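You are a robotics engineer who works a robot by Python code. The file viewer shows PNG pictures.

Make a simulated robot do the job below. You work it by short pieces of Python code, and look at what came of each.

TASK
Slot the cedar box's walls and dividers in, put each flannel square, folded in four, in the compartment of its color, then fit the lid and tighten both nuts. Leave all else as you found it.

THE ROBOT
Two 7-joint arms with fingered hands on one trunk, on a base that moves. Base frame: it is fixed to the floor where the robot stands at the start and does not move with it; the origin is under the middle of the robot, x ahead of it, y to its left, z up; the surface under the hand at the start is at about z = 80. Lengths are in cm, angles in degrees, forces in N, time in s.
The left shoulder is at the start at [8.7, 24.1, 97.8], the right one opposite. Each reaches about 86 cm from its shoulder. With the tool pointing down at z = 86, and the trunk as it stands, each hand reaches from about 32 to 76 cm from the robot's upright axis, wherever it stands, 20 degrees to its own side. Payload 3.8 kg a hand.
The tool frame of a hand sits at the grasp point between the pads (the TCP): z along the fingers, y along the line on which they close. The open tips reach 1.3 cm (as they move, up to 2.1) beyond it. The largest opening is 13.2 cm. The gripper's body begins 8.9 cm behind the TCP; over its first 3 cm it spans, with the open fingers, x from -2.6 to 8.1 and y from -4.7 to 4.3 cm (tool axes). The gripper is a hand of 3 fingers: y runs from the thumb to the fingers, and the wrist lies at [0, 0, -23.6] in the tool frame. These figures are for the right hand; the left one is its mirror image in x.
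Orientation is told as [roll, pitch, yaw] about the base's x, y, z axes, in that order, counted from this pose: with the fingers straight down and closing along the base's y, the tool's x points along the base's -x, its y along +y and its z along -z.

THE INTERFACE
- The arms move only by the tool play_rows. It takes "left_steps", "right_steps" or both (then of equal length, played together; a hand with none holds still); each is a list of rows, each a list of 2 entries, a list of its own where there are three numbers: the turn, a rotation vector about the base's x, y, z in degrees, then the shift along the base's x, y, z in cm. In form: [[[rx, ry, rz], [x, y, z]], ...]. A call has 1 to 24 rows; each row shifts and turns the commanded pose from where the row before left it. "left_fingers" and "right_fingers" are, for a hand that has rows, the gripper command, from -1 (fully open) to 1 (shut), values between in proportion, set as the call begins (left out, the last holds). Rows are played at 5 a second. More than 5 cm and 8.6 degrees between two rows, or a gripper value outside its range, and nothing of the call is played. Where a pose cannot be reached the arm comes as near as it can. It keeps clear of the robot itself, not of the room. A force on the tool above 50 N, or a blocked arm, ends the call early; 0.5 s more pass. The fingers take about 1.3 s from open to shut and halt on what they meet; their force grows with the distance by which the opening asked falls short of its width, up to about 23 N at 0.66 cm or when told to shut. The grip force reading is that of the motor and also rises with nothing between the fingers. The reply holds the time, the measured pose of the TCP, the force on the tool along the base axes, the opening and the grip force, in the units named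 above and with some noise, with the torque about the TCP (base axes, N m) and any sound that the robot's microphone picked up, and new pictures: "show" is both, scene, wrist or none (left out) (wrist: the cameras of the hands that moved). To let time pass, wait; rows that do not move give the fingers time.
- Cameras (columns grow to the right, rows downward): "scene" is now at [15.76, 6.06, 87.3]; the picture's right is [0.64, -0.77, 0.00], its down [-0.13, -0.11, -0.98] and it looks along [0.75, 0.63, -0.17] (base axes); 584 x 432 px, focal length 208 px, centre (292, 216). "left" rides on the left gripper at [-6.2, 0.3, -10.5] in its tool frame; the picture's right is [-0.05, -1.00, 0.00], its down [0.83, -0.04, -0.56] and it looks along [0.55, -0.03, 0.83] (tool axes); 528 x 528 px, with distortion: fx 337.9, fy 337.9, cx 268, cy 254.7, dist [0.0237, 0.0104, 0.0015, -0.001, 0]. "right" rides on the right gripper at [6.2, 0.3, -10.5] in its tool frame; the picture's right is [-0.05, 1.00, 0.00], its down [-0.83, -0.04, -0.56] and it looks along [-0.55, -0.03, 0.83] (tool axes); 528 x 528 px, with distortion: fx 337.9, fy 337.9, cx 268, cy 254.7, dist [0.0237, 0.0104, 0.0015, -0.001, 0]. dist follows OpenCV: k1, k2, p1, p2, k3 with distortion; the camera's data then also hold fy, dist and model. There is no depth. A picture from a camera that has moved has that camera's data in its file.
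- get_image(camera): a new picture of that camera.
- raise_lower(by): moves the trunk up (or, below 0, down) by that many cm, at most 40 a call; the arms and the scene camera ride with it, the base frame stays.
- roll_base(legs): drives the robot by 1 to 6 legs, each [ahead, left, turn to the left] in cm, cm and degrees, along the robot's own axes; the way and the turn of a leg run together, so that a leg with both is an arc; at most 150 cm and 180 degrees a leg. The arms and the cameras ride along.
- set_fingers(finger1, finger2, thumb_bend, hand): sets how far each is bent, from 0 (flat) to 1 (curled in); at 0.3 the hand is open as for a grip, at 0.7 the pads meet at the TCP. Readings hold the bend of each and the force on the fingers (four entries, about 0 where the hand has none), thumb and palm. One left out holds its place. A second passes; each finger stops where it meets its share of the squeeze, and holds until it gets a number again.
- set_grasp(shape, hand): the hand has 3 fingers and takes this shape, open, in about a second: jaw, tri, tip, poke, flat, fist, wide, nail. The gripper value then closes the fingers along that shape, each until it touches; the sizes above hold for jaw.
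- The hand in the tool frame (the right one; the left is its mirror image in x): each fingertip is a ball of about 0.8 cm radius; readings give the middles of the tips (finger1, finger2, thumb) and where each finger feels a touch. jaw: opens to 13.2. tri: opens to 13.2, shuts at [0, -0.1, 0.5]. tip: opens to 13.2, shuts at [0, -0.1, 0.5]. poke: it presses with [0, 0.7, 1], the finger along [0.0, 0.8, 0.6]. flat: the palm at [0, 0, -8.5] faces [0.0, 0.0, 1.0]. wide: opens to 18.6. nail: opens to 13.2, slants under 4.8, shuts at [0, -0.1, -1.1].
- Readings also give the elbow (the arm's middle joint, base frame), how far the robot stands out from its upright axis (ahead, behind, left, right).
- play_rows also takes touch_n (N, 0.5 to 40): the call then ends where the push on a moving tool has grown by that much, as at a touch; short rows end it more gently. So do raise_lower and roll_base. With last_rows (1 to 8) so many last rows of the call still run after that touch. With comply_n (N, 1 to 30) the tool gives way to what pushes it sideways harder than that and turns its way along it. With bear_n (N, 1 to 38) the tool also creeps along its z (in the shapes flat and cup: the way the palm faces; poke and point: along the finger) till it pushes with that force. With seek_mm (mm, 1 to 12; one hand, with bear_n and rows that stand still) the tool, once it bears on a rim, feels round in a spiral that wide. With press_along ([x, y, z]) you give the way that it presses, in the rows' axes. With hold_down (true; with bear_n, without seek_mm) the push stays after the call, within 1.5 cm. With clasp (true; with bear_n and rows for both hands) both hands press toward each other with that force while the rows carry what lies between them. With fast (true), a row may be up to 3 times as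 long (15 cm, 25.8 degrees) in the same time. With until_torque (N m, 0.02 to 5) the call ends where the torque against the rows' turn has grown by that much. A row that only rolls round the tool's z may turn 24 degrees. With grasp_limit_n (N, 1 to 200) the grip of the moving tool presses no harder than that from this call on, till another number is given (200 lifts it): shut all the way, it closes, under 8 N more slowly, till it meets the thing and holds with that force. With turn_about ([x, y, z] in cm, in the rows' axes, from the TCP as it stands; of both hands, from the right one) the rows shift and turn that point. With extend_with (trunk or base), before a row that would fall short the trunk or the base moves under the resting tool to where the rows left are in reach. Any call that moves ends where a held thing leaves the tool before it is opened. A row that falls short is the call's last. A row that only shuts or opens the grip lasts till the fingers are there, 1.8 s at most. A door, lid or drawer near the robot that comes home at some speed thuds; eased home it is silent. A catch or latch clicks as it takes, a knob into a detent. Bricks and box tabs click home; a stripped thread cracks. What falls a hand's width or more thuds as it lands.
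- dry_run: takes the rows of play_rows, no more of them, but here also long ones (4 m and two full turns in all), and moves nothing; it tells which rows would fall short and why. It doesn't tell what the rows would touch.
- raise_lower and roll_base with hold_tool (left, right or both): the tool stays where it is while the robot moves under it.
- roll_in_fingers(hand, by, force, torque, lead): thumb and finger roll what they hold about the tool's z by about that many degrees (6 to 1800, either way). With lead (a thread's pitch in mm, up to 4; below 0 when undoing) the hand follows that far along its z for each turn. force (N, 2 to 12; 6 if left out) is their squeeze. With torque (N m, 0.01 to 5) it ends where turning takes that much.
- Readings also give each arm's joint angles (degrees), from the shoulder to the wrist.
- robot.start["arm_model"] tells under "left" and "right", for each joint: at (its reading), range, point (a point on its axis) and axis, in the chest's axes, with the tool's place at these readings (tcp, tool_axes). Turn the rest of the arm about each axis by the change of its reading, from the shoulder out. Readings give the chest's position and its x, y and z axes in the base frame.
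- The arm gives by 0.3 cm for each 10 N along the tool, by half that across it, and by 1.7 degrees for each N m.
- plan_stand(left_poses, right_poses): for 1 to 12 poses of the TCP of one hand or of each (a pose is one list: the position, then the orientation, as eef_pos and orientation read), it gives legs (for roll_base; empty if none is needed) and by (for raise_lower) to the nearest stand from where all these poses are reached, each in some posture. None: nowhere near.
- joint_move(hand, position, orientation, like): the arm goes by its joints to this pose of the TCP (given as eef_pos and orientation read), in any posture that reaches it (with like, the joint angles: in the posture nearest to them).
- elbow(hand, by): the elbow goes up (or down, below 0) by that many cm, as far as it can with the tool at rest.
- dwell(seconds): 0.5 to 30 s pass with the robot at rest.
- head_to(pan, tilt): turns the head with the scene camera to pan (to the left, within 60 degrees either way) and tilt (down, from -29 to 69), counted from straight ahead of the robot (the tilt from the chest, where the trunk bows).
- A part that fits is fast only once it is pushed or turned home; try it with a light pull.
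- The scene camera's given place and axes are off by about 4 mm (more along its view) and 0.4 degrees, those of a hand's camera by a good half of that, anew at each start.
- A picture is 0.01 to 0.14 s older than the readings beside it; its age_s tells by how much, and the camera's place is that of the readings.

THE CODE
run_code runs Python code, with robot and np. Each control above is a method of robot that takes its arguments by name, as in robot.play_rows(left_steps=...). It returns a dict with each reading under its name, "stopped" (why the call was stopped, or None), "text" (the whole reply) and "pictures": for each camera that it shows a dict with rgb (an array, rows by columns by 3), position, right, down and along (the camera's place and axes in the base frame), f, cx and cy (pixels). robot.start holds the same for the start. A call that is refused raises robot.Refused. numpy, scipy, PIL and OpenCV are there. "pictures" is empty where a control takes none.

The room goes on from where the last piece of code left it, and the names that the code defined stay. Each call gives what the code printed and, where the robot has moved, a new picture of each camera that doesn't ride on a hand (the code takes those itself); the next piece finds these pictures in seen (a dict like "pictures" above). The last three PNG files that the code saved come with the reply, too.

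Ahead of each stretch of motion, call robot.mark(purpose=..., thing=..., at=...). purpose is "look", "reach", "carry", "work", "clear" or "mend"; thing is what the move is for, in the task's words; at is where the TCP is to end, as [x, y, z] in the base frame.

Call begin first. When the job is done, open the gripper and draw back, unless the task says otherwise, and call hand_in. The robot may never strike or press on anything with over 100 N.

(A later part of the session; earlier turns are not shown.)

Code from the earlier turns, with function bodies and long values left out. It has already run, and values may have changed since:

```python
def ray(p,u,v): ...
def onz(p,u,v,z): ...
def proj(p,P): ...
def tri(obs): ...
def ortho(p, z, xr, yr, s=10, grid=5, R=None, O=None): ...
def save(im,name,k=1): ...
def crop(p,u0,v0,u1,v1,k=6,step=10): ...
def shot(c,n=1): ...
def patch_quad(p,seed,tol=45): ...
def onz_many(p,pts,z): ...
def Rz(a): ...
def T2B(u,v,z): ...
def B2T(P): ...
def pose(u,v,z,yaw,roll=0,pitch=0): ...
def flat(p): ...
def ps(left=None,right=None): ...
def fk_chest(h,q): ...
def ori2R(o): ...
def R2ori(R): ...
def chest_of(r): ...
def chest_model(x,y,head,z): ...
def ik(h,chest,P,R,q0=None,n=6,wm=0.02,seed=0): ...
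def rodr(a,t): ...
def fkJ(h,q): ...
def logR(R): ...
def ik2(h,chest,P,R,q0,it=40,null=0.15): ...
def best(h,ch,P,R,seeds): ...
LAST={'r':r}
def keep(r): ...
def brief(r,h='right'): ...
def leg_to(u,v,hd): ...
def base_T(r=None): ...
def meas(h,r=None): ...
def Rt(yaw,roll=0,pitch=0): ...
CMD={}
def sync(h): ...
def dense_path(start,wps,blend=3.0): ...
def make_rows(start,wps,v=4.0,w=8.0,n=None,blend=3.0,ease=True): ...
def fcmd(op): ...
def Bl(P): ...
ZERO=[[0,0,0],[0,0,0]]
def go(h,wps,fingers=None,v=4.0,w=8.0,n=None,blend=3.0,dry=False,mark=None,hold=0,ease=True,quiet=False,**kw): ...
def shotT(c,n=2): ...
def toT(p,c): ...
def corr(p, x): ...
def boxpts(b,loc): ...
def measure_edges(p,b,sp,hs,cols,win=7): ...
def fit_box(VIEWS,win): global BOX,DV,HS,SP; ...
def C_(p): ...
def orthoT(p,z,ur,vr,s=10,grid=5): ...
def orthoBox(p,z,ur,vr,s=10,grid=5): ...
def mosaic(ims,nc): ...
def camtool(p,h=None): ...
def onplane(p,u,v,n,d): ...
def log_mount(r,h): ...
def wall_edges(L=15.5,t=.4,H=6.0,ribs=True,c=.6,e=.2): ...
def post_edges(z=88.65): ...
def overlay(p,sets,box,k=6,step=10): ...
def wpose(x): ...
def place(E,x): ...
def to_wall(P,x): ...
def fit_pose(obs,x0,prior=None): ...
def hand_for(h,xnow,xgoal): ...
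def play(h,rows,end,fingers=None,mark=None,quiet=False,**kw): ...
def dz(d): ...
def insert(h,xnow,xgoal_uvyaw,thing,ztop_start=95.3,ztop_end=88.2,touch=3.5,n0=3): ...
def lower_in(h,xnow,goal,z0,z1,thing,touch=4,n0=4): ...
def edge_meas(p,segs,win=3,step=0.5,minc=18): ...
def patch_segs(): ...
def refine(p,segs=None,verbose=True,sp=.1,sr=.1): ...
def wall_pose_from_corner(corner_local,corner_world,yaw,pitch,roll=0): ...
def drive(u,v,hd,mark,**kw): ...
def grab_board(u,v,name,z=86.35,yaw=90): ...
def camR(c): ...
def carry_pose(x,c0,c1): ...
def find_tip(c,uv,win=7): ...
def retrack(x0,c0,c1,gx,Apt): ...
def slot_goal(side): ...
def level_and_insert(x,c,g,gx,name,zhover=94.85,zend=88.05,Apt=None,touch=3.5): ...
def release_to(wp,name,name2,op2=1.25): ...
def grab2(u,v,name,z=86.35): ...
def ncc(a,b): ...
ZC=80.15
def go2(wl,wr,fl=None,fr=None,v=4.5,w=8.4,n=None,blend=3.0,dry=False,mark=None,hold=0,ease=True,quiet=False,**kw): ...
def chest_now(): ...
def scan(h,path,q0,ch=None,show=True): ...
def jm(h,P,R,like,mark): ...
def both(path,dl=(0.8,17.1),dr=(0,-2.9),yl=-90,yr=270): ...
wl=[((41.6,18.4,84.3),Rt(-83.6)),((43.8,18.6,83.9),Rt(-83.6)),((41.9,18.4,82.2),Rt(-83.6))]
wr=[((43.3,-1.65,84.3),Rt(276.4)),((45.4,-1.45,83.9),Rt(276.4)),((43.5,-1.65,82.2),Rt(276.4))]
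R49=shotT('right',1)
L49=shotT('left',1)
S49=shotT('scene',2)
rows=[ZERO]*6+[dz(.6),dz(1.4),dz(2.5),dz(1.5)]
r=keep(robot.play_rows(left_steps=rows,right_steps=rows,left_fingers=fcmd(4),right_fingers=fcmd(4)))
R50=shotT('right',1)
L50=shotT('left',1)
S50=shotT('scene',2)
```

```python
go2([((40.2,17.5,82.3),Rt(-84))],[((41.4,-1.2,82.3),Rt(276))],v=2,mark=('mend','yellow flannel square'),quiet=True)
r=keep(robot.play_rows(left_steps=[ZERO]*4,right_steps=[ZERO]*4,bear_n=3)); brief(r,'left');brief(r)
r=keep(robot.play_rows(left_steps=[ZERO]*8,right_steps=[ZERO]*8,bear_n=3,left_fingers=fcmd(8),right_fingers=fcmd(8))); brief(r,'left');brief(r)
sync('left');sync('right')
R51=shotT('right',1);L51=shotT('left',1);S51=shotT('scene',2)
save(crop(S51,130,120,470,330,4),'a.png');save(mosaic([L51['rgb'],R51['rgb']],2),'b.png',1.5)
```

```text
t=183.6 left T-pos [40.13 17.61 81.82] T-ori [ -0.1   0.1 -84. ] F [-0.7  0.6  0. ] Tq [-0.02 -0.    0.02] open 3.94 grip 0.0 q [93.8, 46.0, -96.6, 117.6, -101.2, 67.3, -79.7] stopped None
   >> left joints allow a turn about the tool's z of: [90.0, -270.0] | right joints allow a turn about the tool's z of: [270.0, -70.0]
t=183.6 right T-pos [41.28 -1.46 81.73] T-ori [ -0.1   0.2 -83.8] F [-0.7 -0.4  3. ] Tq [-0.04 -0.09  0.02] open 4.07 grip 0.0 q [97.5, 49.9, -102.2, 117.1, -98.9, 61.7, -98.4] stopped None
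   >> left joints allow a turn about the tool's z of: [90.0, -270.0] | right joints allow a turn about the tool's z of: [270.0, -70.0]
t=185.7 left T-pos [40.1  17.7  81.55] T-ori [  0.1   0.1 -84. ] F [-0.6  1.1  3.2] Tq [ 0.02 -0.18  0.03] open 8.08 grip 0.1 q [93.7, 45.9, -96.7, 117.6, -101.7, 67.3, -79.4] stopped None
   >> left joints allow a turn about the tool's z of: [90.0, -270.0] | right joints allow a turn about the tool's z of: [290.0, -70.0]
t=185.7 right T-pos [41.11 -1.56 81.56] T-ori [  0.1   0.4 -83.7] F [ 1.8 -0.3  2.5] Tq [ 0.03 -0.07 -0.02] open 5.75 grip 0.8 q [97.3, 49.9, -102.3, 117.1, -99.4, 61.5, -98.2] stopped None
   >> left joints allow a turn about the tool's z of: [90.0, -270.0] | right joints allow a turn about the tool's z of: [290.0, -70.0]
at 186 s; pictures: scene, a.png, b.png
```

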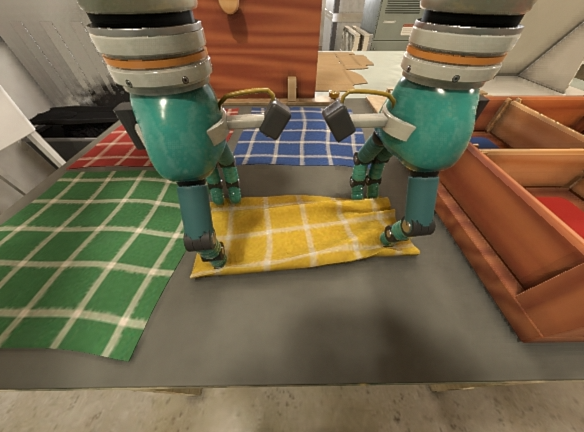

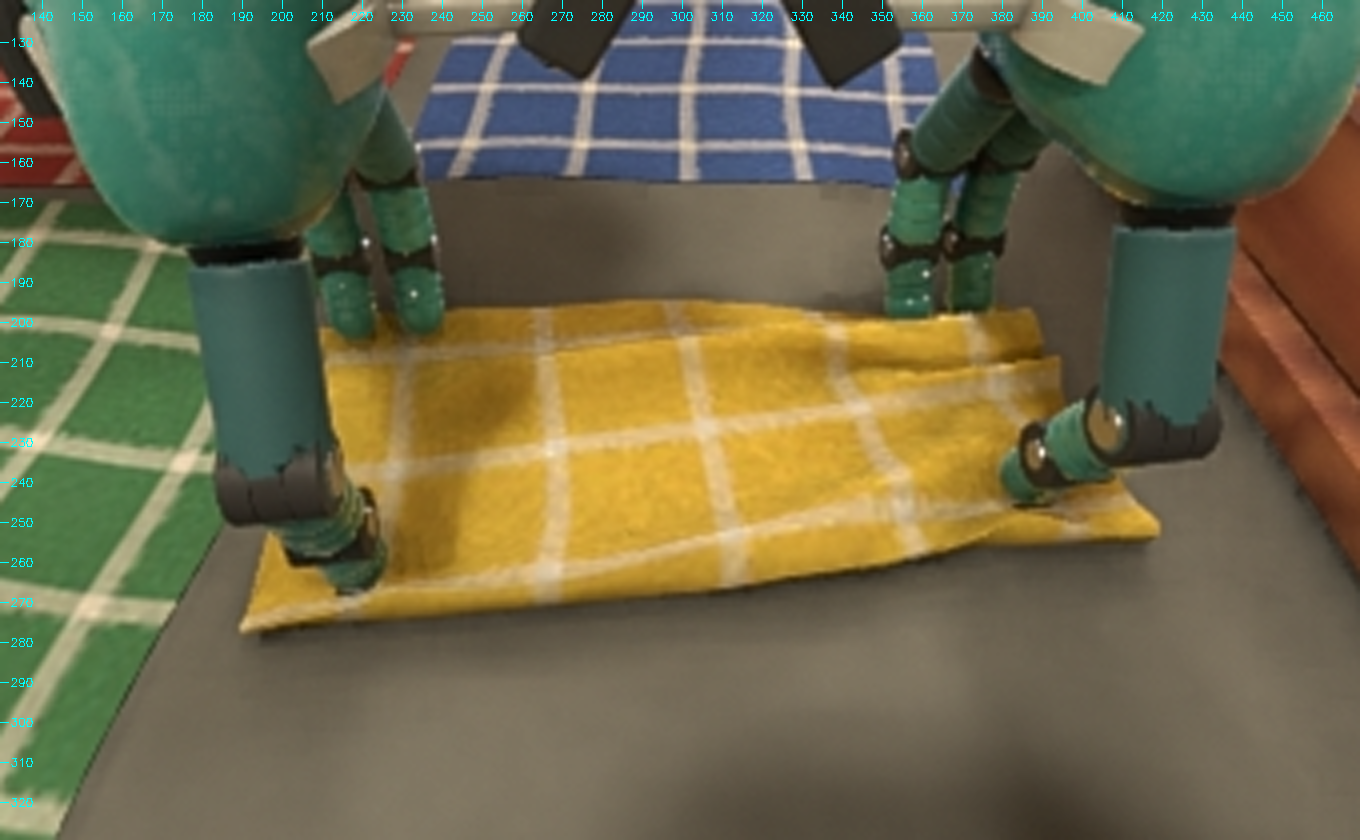

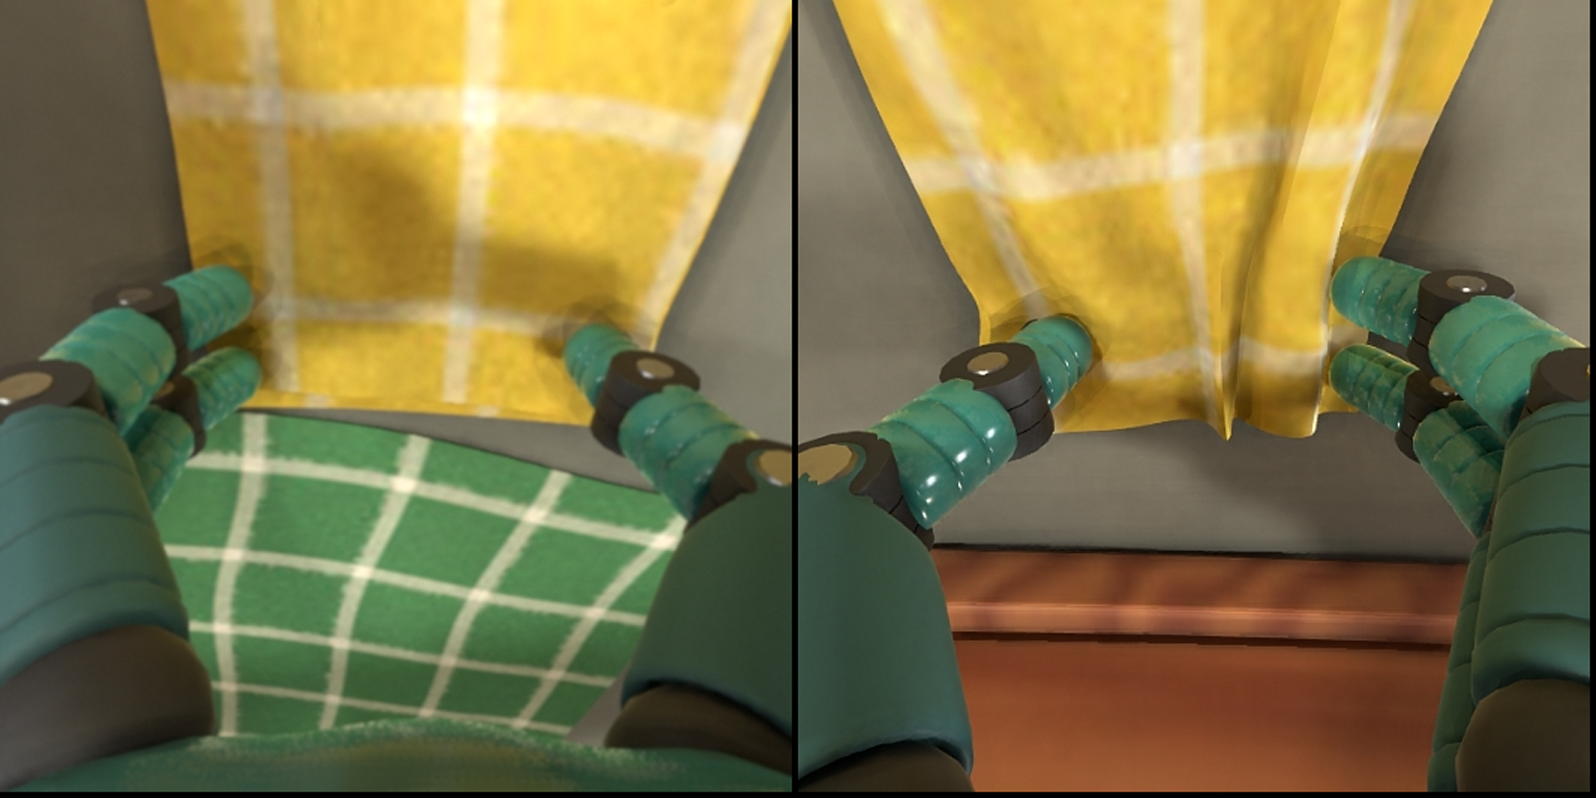

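```python
robot.mark(purpose='mend',thing='yellow flannel square',at=Bl((41.2,-1.4,87)))
rr=[dz(.07),dz(.05),dz(.05),dz(.05),dz(.05),dz(.05),dz(.3),dz(1.2),dz(2.2),dz(1.5)]
rl=[ZERO]*6+[dz(.6),dz(1.2),dz(2.2),dz(1.5)]
r=keep(robot.play_rows(left_steps=rl,right_steps=rr)); brief(r,'left');brief(r)
sync('left');sync('right')
R52=shotT('right',1);L52=shotT('left',1);S52=shotT('scene',2)
save(crop(S52,130,120,470,330,4),'a.png');save(mosaic([L52['rgb'],R52['rgb']],2),'b.png',1.5)
save(orthoT(C_(S52),ZC+.3,(26,56),(-10,28),25,1),'c.png')
```

```text
t=188.2 left T-pos [40.16 17.72 87.04] T-ori [ -0.1   0.1 -84. ] F [-0.2  0.4  0.3] Tq [-0.02 -0.    0.  ] open 8.06 grip 0.0 q [98.5, 49.3, -92.5, 121.0, -94.5, 71.0, -80.4] stopped None
   >> left joints allow a turn about the tool's z of: [90.0, -250.0] | right joints allow a turn about the tool's z of: [270.0, -70.0]
t=188.2 right T-pos [41.11 -1.57 86.99] T-ori [ -0.2   0.4 -83.9] F [ 0.2  0.4 -0.5] Tq [0.03 0.02 0.  ] open 7.92 grip 0.1 q [102.2, 53.7, -98.6, 120.6, -92.4, 65.6, -99.9] stopped None
   >> left joints allow a turn about the tool's z of: [90.0, -250.0] | right joints allow a turn about the tool's z of: [270.0, -70.0]
at 188 s; pictures: scene, a.png, b.png, c.png
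```

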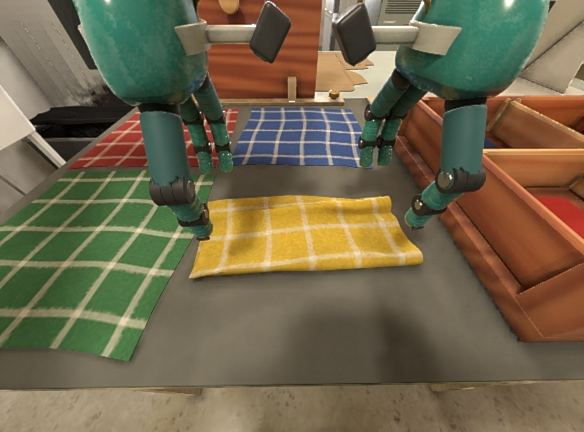

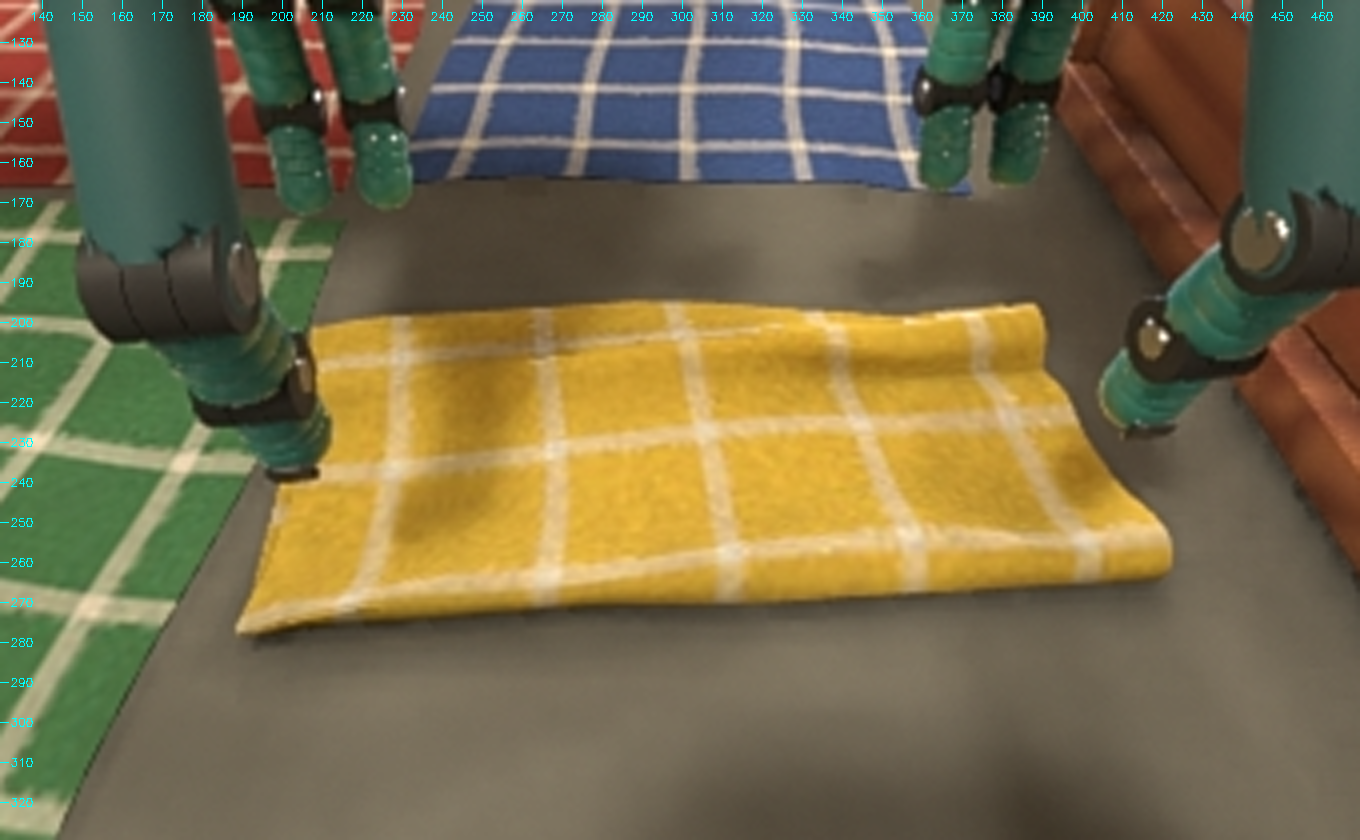

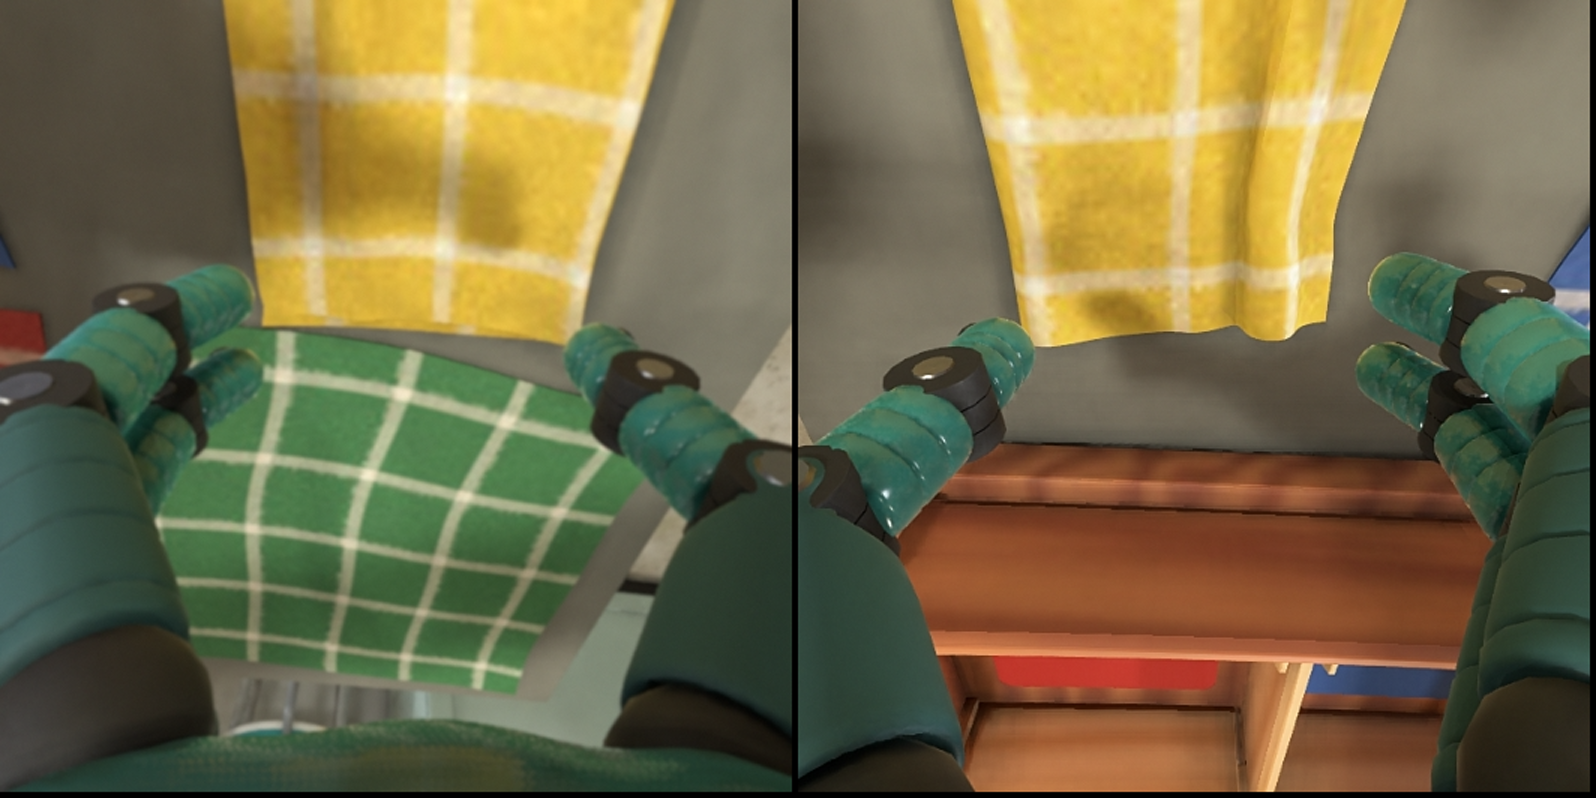

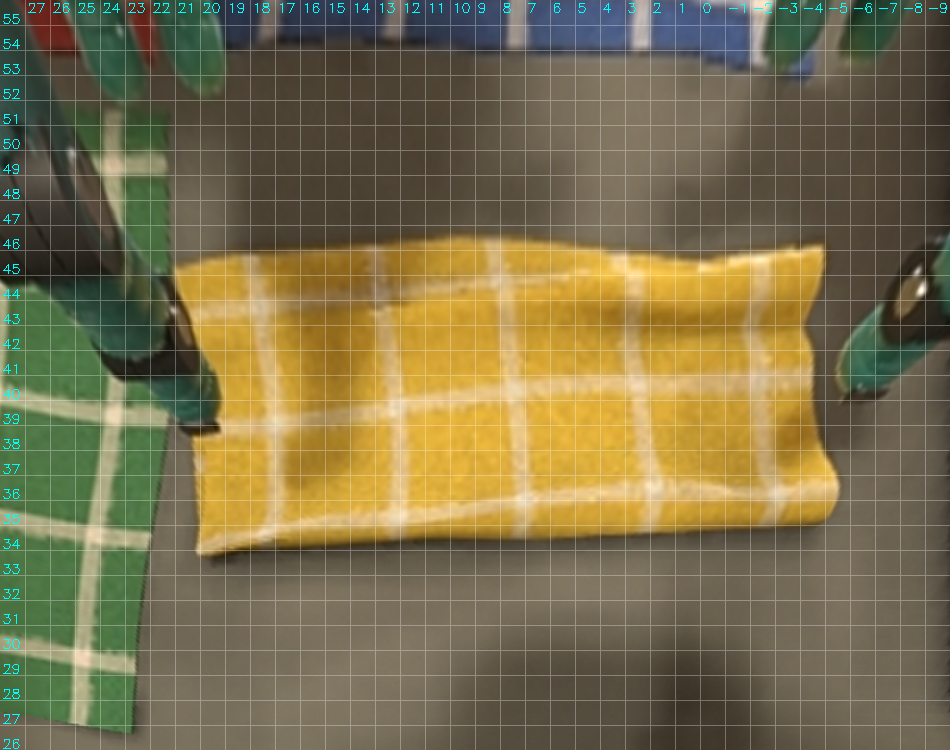

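```python
wl=[((40,24,91),Rt(-86)),((40,43.5,90),Rt(-90))]
wr=[((41,1,88),Rt(250)),((40.3,7.5,86),Rt(195)),((40.3,8.1,82.2),Rt(184))]
if go2(wl,wr,dry=True,blend=2):
    go2(wl,wr,fl=fcmd(3.4),fr=fcmd(4.5),blend=2,mark=('reach','yellow flannel square'))
    r=keep(robot.play_rows(right_steps=[ZERO]*4,bear_n=4)); brief(r)
    R53=shotT('right',1)
    r=keep(robot.play_rows(right_steps=[ZERO]*12,bear_n=3.5,right_fingers=1)); brief(r); print(r['right_fingertips']); sync('right')
R54=shotT('right',1);S54=shotT('scene',2)
save(crop(S54,130,120,470,330,4),'a.png');save(mosaic([R53['rgb'],R54['rgb']],2),'b.png',1.5)
```

```text
13 rows: every row is in reach
t=191.2 left T-pos [39.96 43.62 89.77] T-ori [ -0.   -0.1 -89.8] F [ 0.5 -1.1 -0.2] Tq [ 0.02 -0.03  0.01] open 3.41 grip 0.1 q [93.0, 96.1, -96.0, 128.0, -89.4, 66.4, -128.3] stopped None
   >> left joints allow a turn about the tool's z of: [40.0, -300.0] | right joints allow a turn about the tool's z of: [170.0, -170.0]
t=191.2 right T-pos [40.35  8.15 82.16] T-ori [   0.    -0.5 -176. ] F [ 0.9  0.  -0.1] Tq [-0.01  0.04 -0.01] open 4.43 grip 0.0 q [99.9, 34.2, -98.3, 109.2, -95.7, 65.4, 1.1] stopped None
   >> left joints allow a turn about the tool's z of: [40.0, -300.0] | right joints allow a turn about the tool's z of: [170.0, -170.0]
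t=192.4 right T-pos [40.44  8.21 81.56] T-ori [  -0.2   -0.4 -175.8] F [ 0.3 -0.6  0.8] Tq [0.   0.01 0.  ] open 4.43 grip 0.1 q [99.4, 33.8, -98.6, 108.6, -96.3, 65.1, 1.1] stopped None
   >> right joints allow a turn about the tool's z of: [170.0, -170.0]
t=195.7 right T-pos [40.45  8.18 81.59] T-ori [  -0.2   -0.4 -175.8] F [ 0.3 -0.7  3.1] Tq [ 0.05 -0.    0.  ] open 0.0 grip 22.8 q [99.4, 33.8, -98.6, 108.7, -96.4, 65.1, 1.1] stopped None
   >> right joints allow a turn about the tool's z of: [170.0, -170.0]
[[1.12, 0.52, 0.51], [-1.2, 0.33, 0.5], [0.01, -0.85, 0.39]]
at 196 s; pictures: scene, a.png, b.png
```

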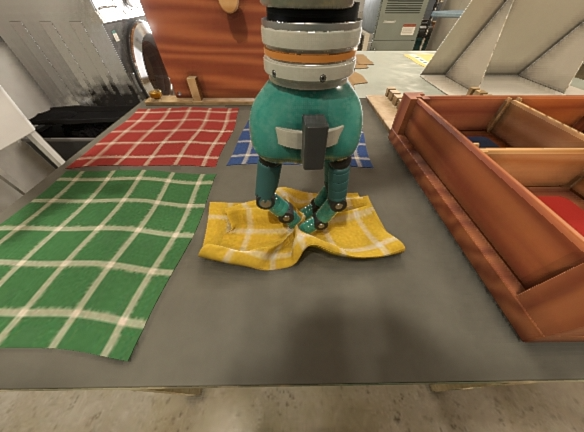

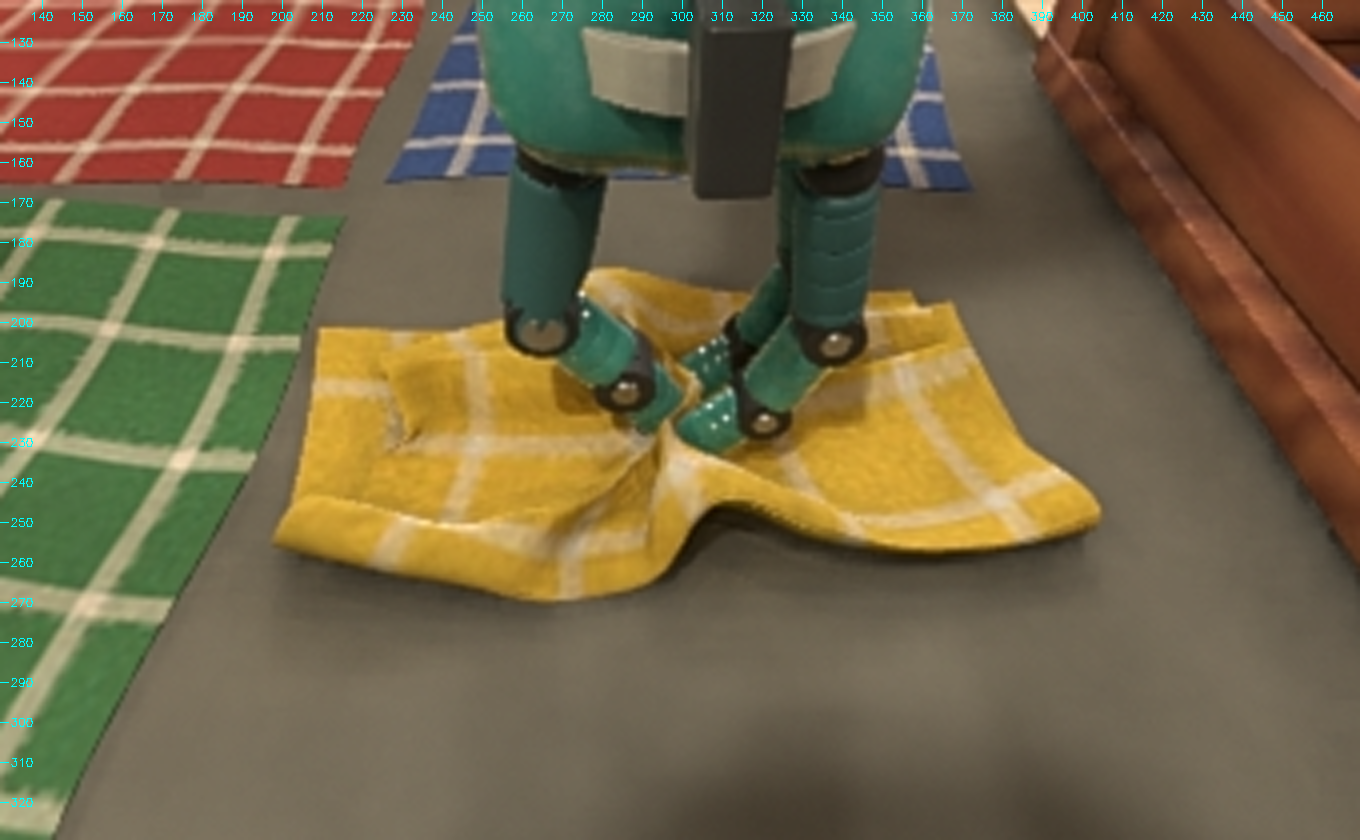

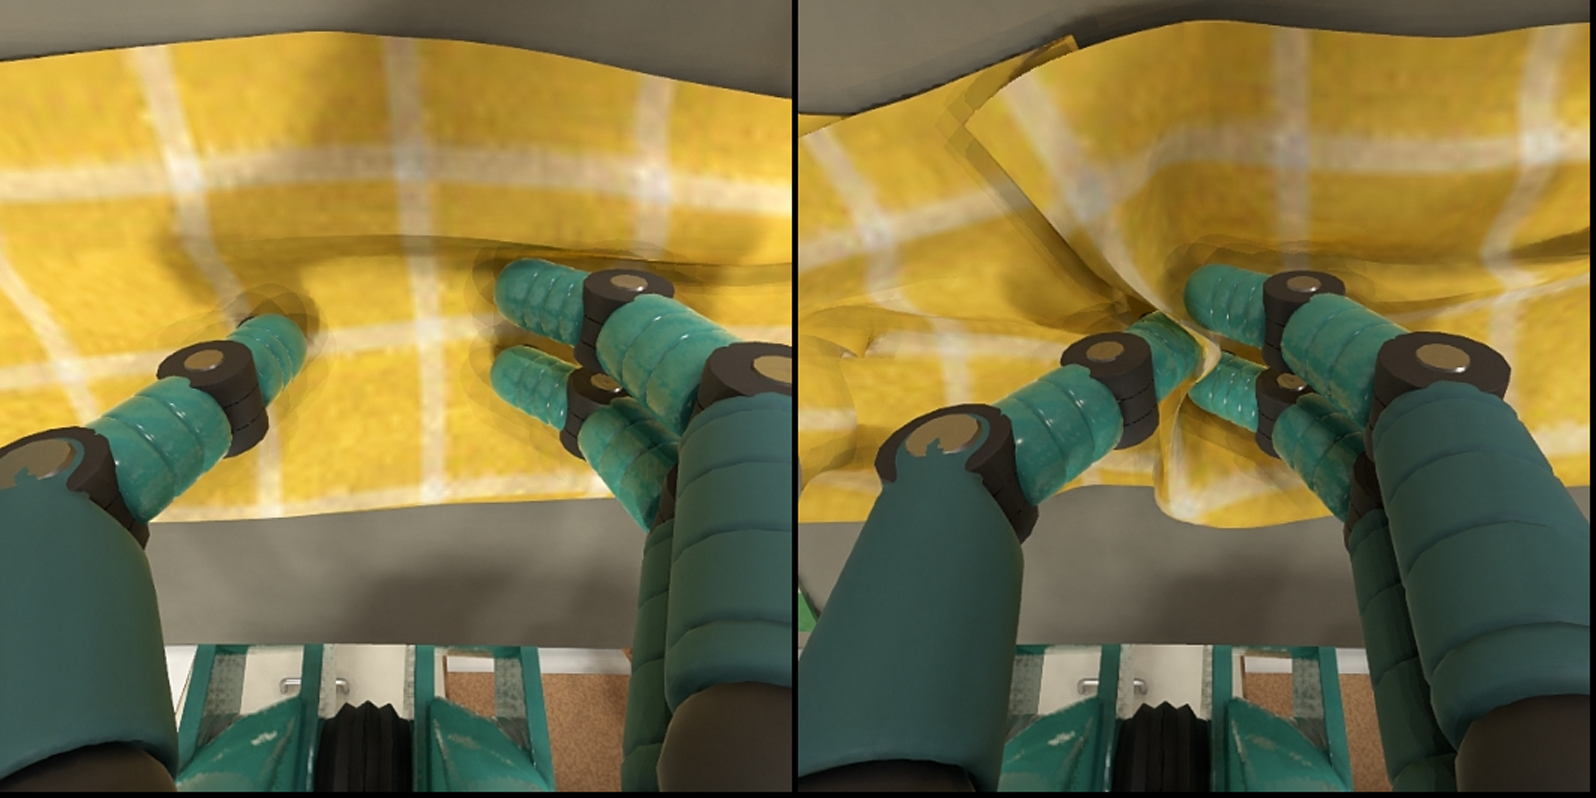

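```python
go('right',[((40.45,8.2,86),Rt(184))],v=1.2,mark=('carry','yellow flannel square'),hold=1)
R55=shotT('right',1);S55=shotT('scene',2);L55=shotT('left',1)
save(crop(S55,130,100,470,330,4),'a.png');save(R55['rgb'],'b.png',2)
```

```text
t=197.0 right T-pos [40.47  8.15 85.91] T-ori [   0.1    0.2 -176.1] F [0.  0.1 0.1] Tq [ 0.03 -0.    0.  ] open 0.0 grip 23.0 q [103.2, 36.3, -95.4, 111.6, -92.1, 68.3, 1.3] stopped None
   >> right joints allow a turn about the tool's z of: [170.0, -170.0]
at 197 s; pictures: scene, a.png, b.png
```

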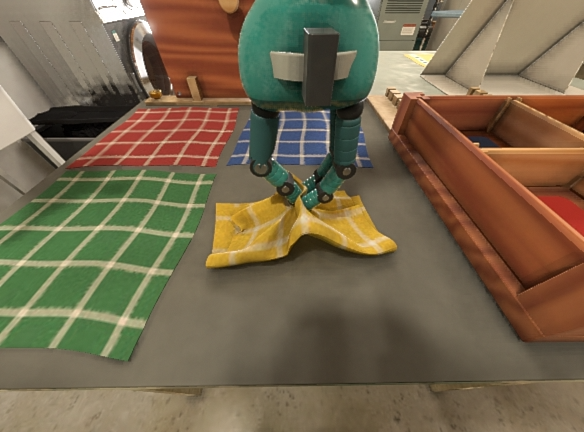

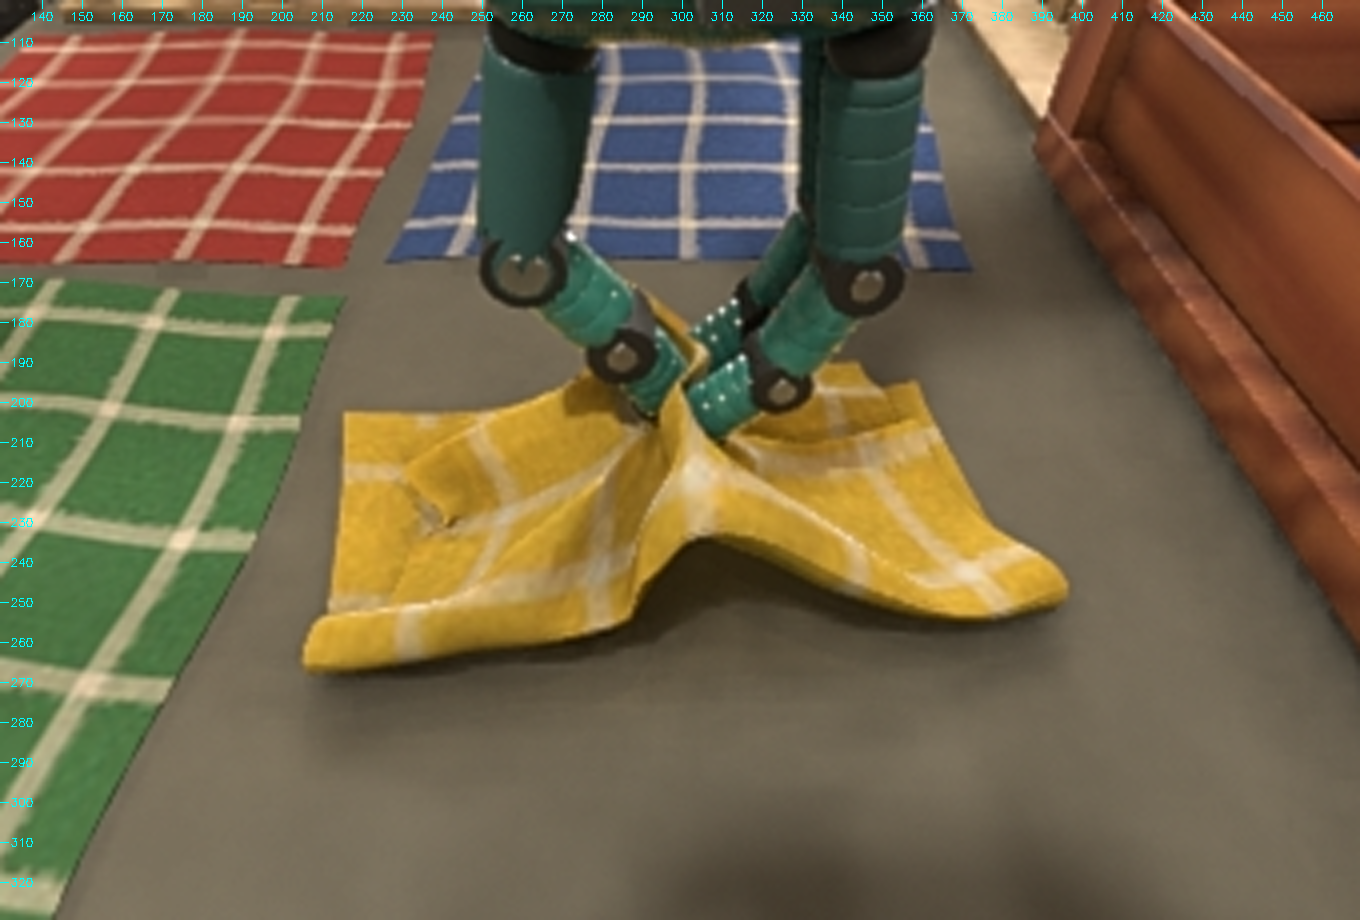

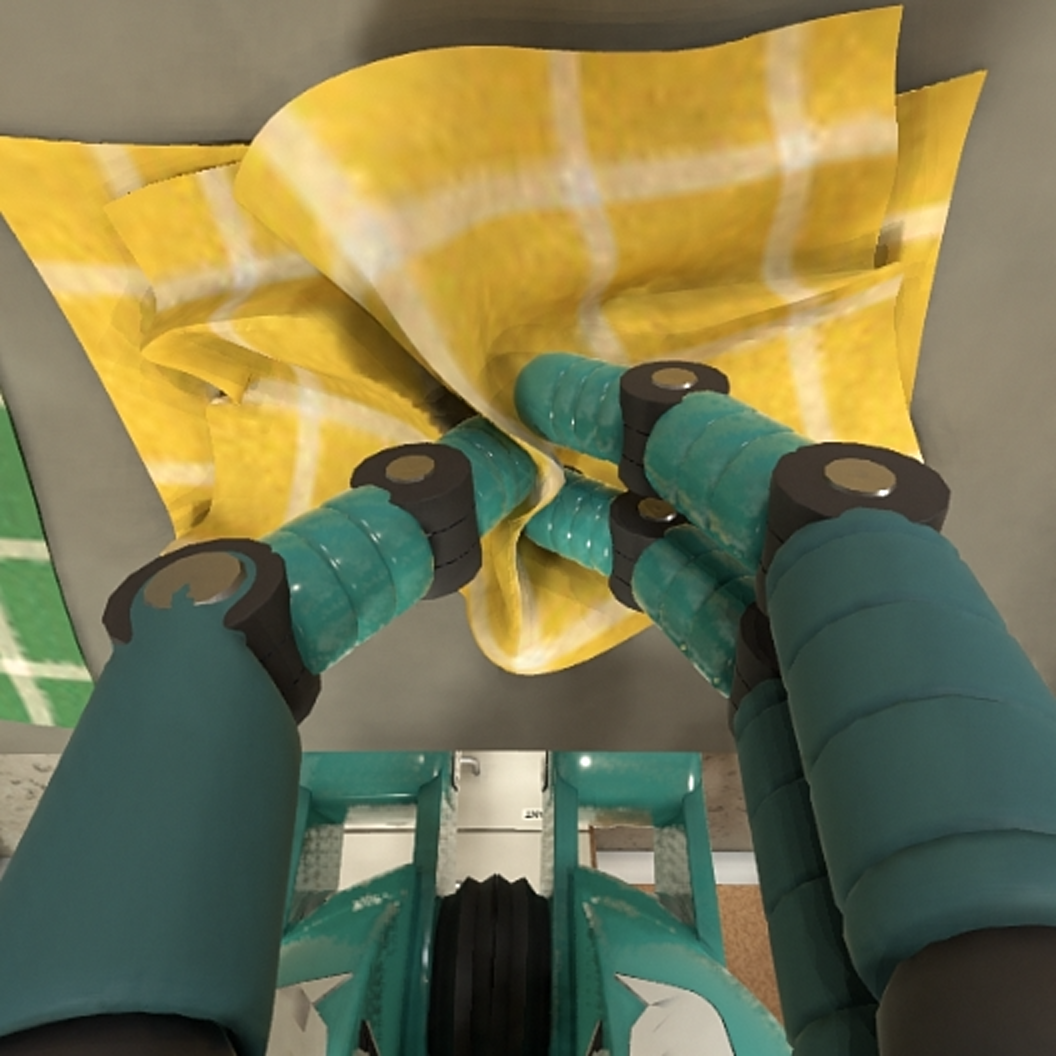

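```python
import inspect
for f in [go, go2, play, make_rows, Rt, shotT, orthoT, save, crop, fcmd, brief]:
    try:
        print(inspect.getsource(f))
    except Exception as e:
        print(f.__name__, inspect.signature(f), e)
s=robot.get_image(camera='scene'); r_=robot.get_image(camera='right'); l_=robot.get_image(camera='left')
print(type(s), s.keys())
```

```text
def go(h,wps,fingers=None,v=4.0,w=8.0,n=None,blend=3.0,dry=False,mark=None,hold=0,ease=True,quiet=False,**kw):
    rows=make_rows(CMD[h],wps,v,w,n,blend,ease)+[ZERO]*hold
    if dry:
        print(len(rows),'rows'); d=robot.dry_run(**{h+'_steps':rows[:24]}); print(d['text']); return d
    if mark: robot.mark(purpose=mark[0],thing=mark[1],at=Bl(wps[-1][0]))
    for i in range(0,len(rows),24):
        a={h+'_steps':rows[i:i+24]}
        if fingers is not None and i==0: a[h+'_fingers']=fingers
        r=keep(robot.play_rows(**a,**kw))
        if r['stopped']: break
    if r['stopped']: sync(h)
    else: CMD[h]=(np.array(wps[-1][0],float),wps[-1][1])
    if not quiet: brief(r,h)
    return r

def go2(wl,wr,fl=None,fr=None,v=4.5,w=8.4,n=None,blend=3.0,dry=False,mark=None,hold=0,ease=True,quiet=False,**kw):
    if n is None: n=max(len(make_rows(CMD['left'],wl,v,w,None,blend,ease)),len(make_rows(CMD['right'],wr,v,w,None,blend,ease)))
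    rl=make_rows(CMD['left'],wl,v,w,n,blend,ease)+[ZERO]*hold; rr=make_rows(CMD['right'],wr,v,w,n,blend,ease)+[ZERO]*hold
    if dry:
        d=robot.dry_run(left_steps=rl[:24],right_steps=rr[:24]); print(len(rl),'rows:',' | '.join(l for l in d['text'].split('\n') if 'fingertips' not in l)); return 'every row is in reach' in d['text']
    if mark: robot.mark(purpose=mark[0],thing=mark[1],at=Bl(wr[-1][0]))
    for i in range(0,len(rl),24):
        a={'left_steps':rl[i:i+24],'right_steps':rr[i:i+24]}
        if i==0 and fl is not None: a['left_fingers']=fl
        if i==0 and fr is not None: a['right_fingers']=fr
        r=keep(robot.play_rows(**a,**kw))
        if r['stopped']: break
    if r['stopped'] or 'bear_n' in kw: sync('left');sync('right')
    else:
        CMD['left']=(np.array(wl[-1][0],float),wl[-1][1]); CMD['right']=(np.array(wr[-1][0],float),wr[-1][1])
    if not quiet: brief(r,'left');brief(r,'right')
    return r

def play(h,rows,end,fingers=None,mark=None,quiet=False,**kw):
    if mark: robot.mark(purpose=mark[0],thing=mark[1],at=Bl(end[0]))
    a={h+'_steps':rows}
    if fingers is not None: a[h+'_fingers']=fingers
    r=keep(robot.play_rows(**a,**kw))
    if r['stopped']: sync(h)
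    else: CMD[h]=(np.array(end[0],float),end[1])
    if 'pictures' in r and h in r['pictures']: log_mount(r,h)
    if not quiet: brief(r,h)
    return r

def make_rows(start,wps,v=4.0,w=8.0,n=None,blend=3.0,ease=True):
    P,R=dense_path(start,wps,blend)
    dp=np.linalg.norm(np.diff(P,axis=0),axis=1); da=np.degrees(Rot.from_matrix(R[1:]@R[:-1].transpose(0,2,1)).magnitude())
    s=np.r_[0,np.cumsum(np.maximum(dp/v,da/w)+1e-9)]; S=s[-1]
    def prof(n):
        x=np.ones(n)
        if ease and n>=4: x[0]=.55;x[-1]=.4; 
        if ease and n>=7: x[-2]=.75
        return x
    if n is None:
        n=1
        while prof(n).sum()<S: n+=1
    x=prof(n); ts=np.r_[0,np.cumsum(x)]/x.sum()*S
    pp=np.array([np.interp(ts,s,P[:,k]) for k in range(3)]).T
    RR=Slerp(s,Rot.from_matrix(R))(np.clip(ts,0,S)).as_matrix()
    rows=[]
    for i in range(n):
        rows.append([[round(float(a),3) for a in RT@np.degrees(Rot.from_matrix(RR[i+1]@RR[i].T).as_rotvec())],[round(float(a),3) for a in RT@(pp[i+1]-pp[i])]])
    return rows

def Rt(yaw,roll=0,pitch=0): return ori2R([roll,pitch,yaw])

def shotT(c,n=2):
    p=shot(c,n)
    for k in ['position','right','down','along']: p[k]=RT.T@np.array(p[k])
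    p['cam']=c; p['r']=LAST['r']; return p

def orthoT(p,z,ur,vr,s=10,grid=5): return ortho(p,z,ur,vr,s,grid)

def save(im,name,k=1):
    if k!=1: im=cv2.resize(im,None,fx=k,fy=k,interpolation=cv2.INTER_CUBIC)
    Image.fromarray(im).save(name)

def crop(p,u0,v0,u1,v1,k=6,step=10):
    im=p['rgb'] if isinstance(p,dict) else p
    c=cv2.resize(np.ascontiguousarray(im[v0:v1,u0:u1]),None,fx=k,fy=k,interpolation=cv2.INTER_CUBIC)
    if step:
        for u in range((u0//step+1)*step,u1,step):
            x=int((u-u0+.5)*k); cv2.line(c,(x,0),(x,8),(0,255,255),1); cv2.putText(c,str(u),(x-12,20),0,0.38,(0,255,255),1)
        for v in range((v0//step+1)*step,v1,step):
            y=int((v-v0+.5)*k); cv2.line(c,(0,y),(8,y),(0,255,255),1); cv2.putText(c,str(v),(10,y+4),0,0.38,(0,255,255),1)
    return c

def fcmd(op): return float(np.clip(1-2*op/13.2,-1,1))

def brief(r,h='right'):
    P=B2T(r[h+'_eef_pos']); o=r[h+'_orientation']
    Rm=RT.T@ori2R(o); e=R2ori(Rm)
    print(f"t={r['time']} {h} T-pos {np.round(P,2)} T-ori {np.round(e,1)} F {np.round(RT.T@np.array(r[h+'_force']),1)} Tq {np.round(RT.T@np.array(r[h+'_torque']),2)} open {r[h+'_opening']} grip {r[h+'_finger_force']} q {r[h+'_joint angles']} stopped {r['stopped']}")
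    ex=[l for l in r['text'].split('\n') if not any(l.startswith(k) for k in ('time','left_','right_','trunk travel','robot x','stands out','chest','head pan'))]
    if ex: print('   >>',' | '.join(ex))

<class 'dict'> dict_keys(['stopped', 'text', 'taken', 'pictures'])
at 197 s; pictures: none, as the robot has not moved
```

```python
pS=shotT('scene',3); pR=shotT('right',2); pL=shotT('left',2)
save(pS['rgb'],'a.png',2); save(pR['rgb'],'b.png',2); save(pL['rgb'],'c.png',2)
brief(LAST['r'],'right'); brief(LAST['r'],'left'); print(LAST['r']['text'])
```

```text
t=197.0 right T-pos [40.47  8.15 85.91] T-ori [   0.1    0.2 -176.1] F [0.  0.1 0.1] Tq [ 0.03 -0.    0.  ] open 0.0 grip 23.0 q [103.2, 36.3, -95.4, 111.6, -92.1, 68.3, 1.3] stopped None
   >> right joints allow a turn about the tool's z of: [170.0, -170.0]
t=197.0 left T-pos [39.96 43.64 89.76] T-ori [ -0.   -0.1 -89.8] F [ 0.7 -0.7  0.3] Tq [-0.02  0.02 -0.01] open 3.41 grip 0.2 q [93.0, 96.0, -96.0, 128.1, -89.4, 66.4, -128.2] stopped None
   >> right joints allow a turn about the tool's z of: [170.0, -170.0]
time: 197.0
left_eef_pos: [18.46, 56.22, 89.76]
left_orientation: [0.0, -0.1, -65.5]
left_force: [0.9, -0.4, 0.3]
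left_torque: [-0.03, 0.01, -0.01]
left_opening: 3.41
left_finger_force: 0.2
left_shape: jaw
left_bend: [0.6, 0.6, 0.6]
left_finger forces: [0.0, 0.0, 0.0, 0.0, 0.0, 0.0]
left_fingertips: [[-1.24, 2.54, 0.49], [1.24, 2.49, 0.44], [0.03, -2.59, 0.43]]
left_joint angles: [93.0, 96.0, -96.0, 128.1, -89.4, 66.4, -128.2]
left_elbow: [-7.1, 65.91, 125.38]
right_eef_pos: [33.53, 24.08, 85.91]
right_orientation: [0.1, 0.2, -151.8]
right_force: [0.0, 0.1, 0.1]
right_torque: [0.03, 0.01, 0.0]
right_opening: 0.0
right_finger_force: 23.0
right_shape: jaw
right_bend: [0.71, 0.71, 0.7]
right_finger forces: [0.1, 0.0, 0.0, 0.0, 0.0, 0.0]
right_fingertips: [[1.12, 0.52, 0.51], [-1.2, 0.33, 0.5], [0.05, -0.62, 0.37]]
right_joint angles: [103.2, 36.3, -95.4, 111.6, -92.1, 68.3, 1.3]
right_elbow: [44.43, -1.2, 120.85]
right joints allow a turn about the tool's z of: [170.0, -170.0]
trunk travel left (down, up): [-46.4, 1.8]
robot x, y, heading: [-0.39, 11.13, 23.4]
stands out: [44.8, 28.0, 61.0, 35.4]
chest position: [-0.2, 11.05, 116.77]
chest axes: [[0.8996, 0.3849, -0.2064], [-0.3934, 0.9194, -0.0001], [0.1898, 0.0813, 0.9785]]
head pan, tilt: [0.0, 47.9]
at 197 s; pictures: a.png, b.png, c.png
```

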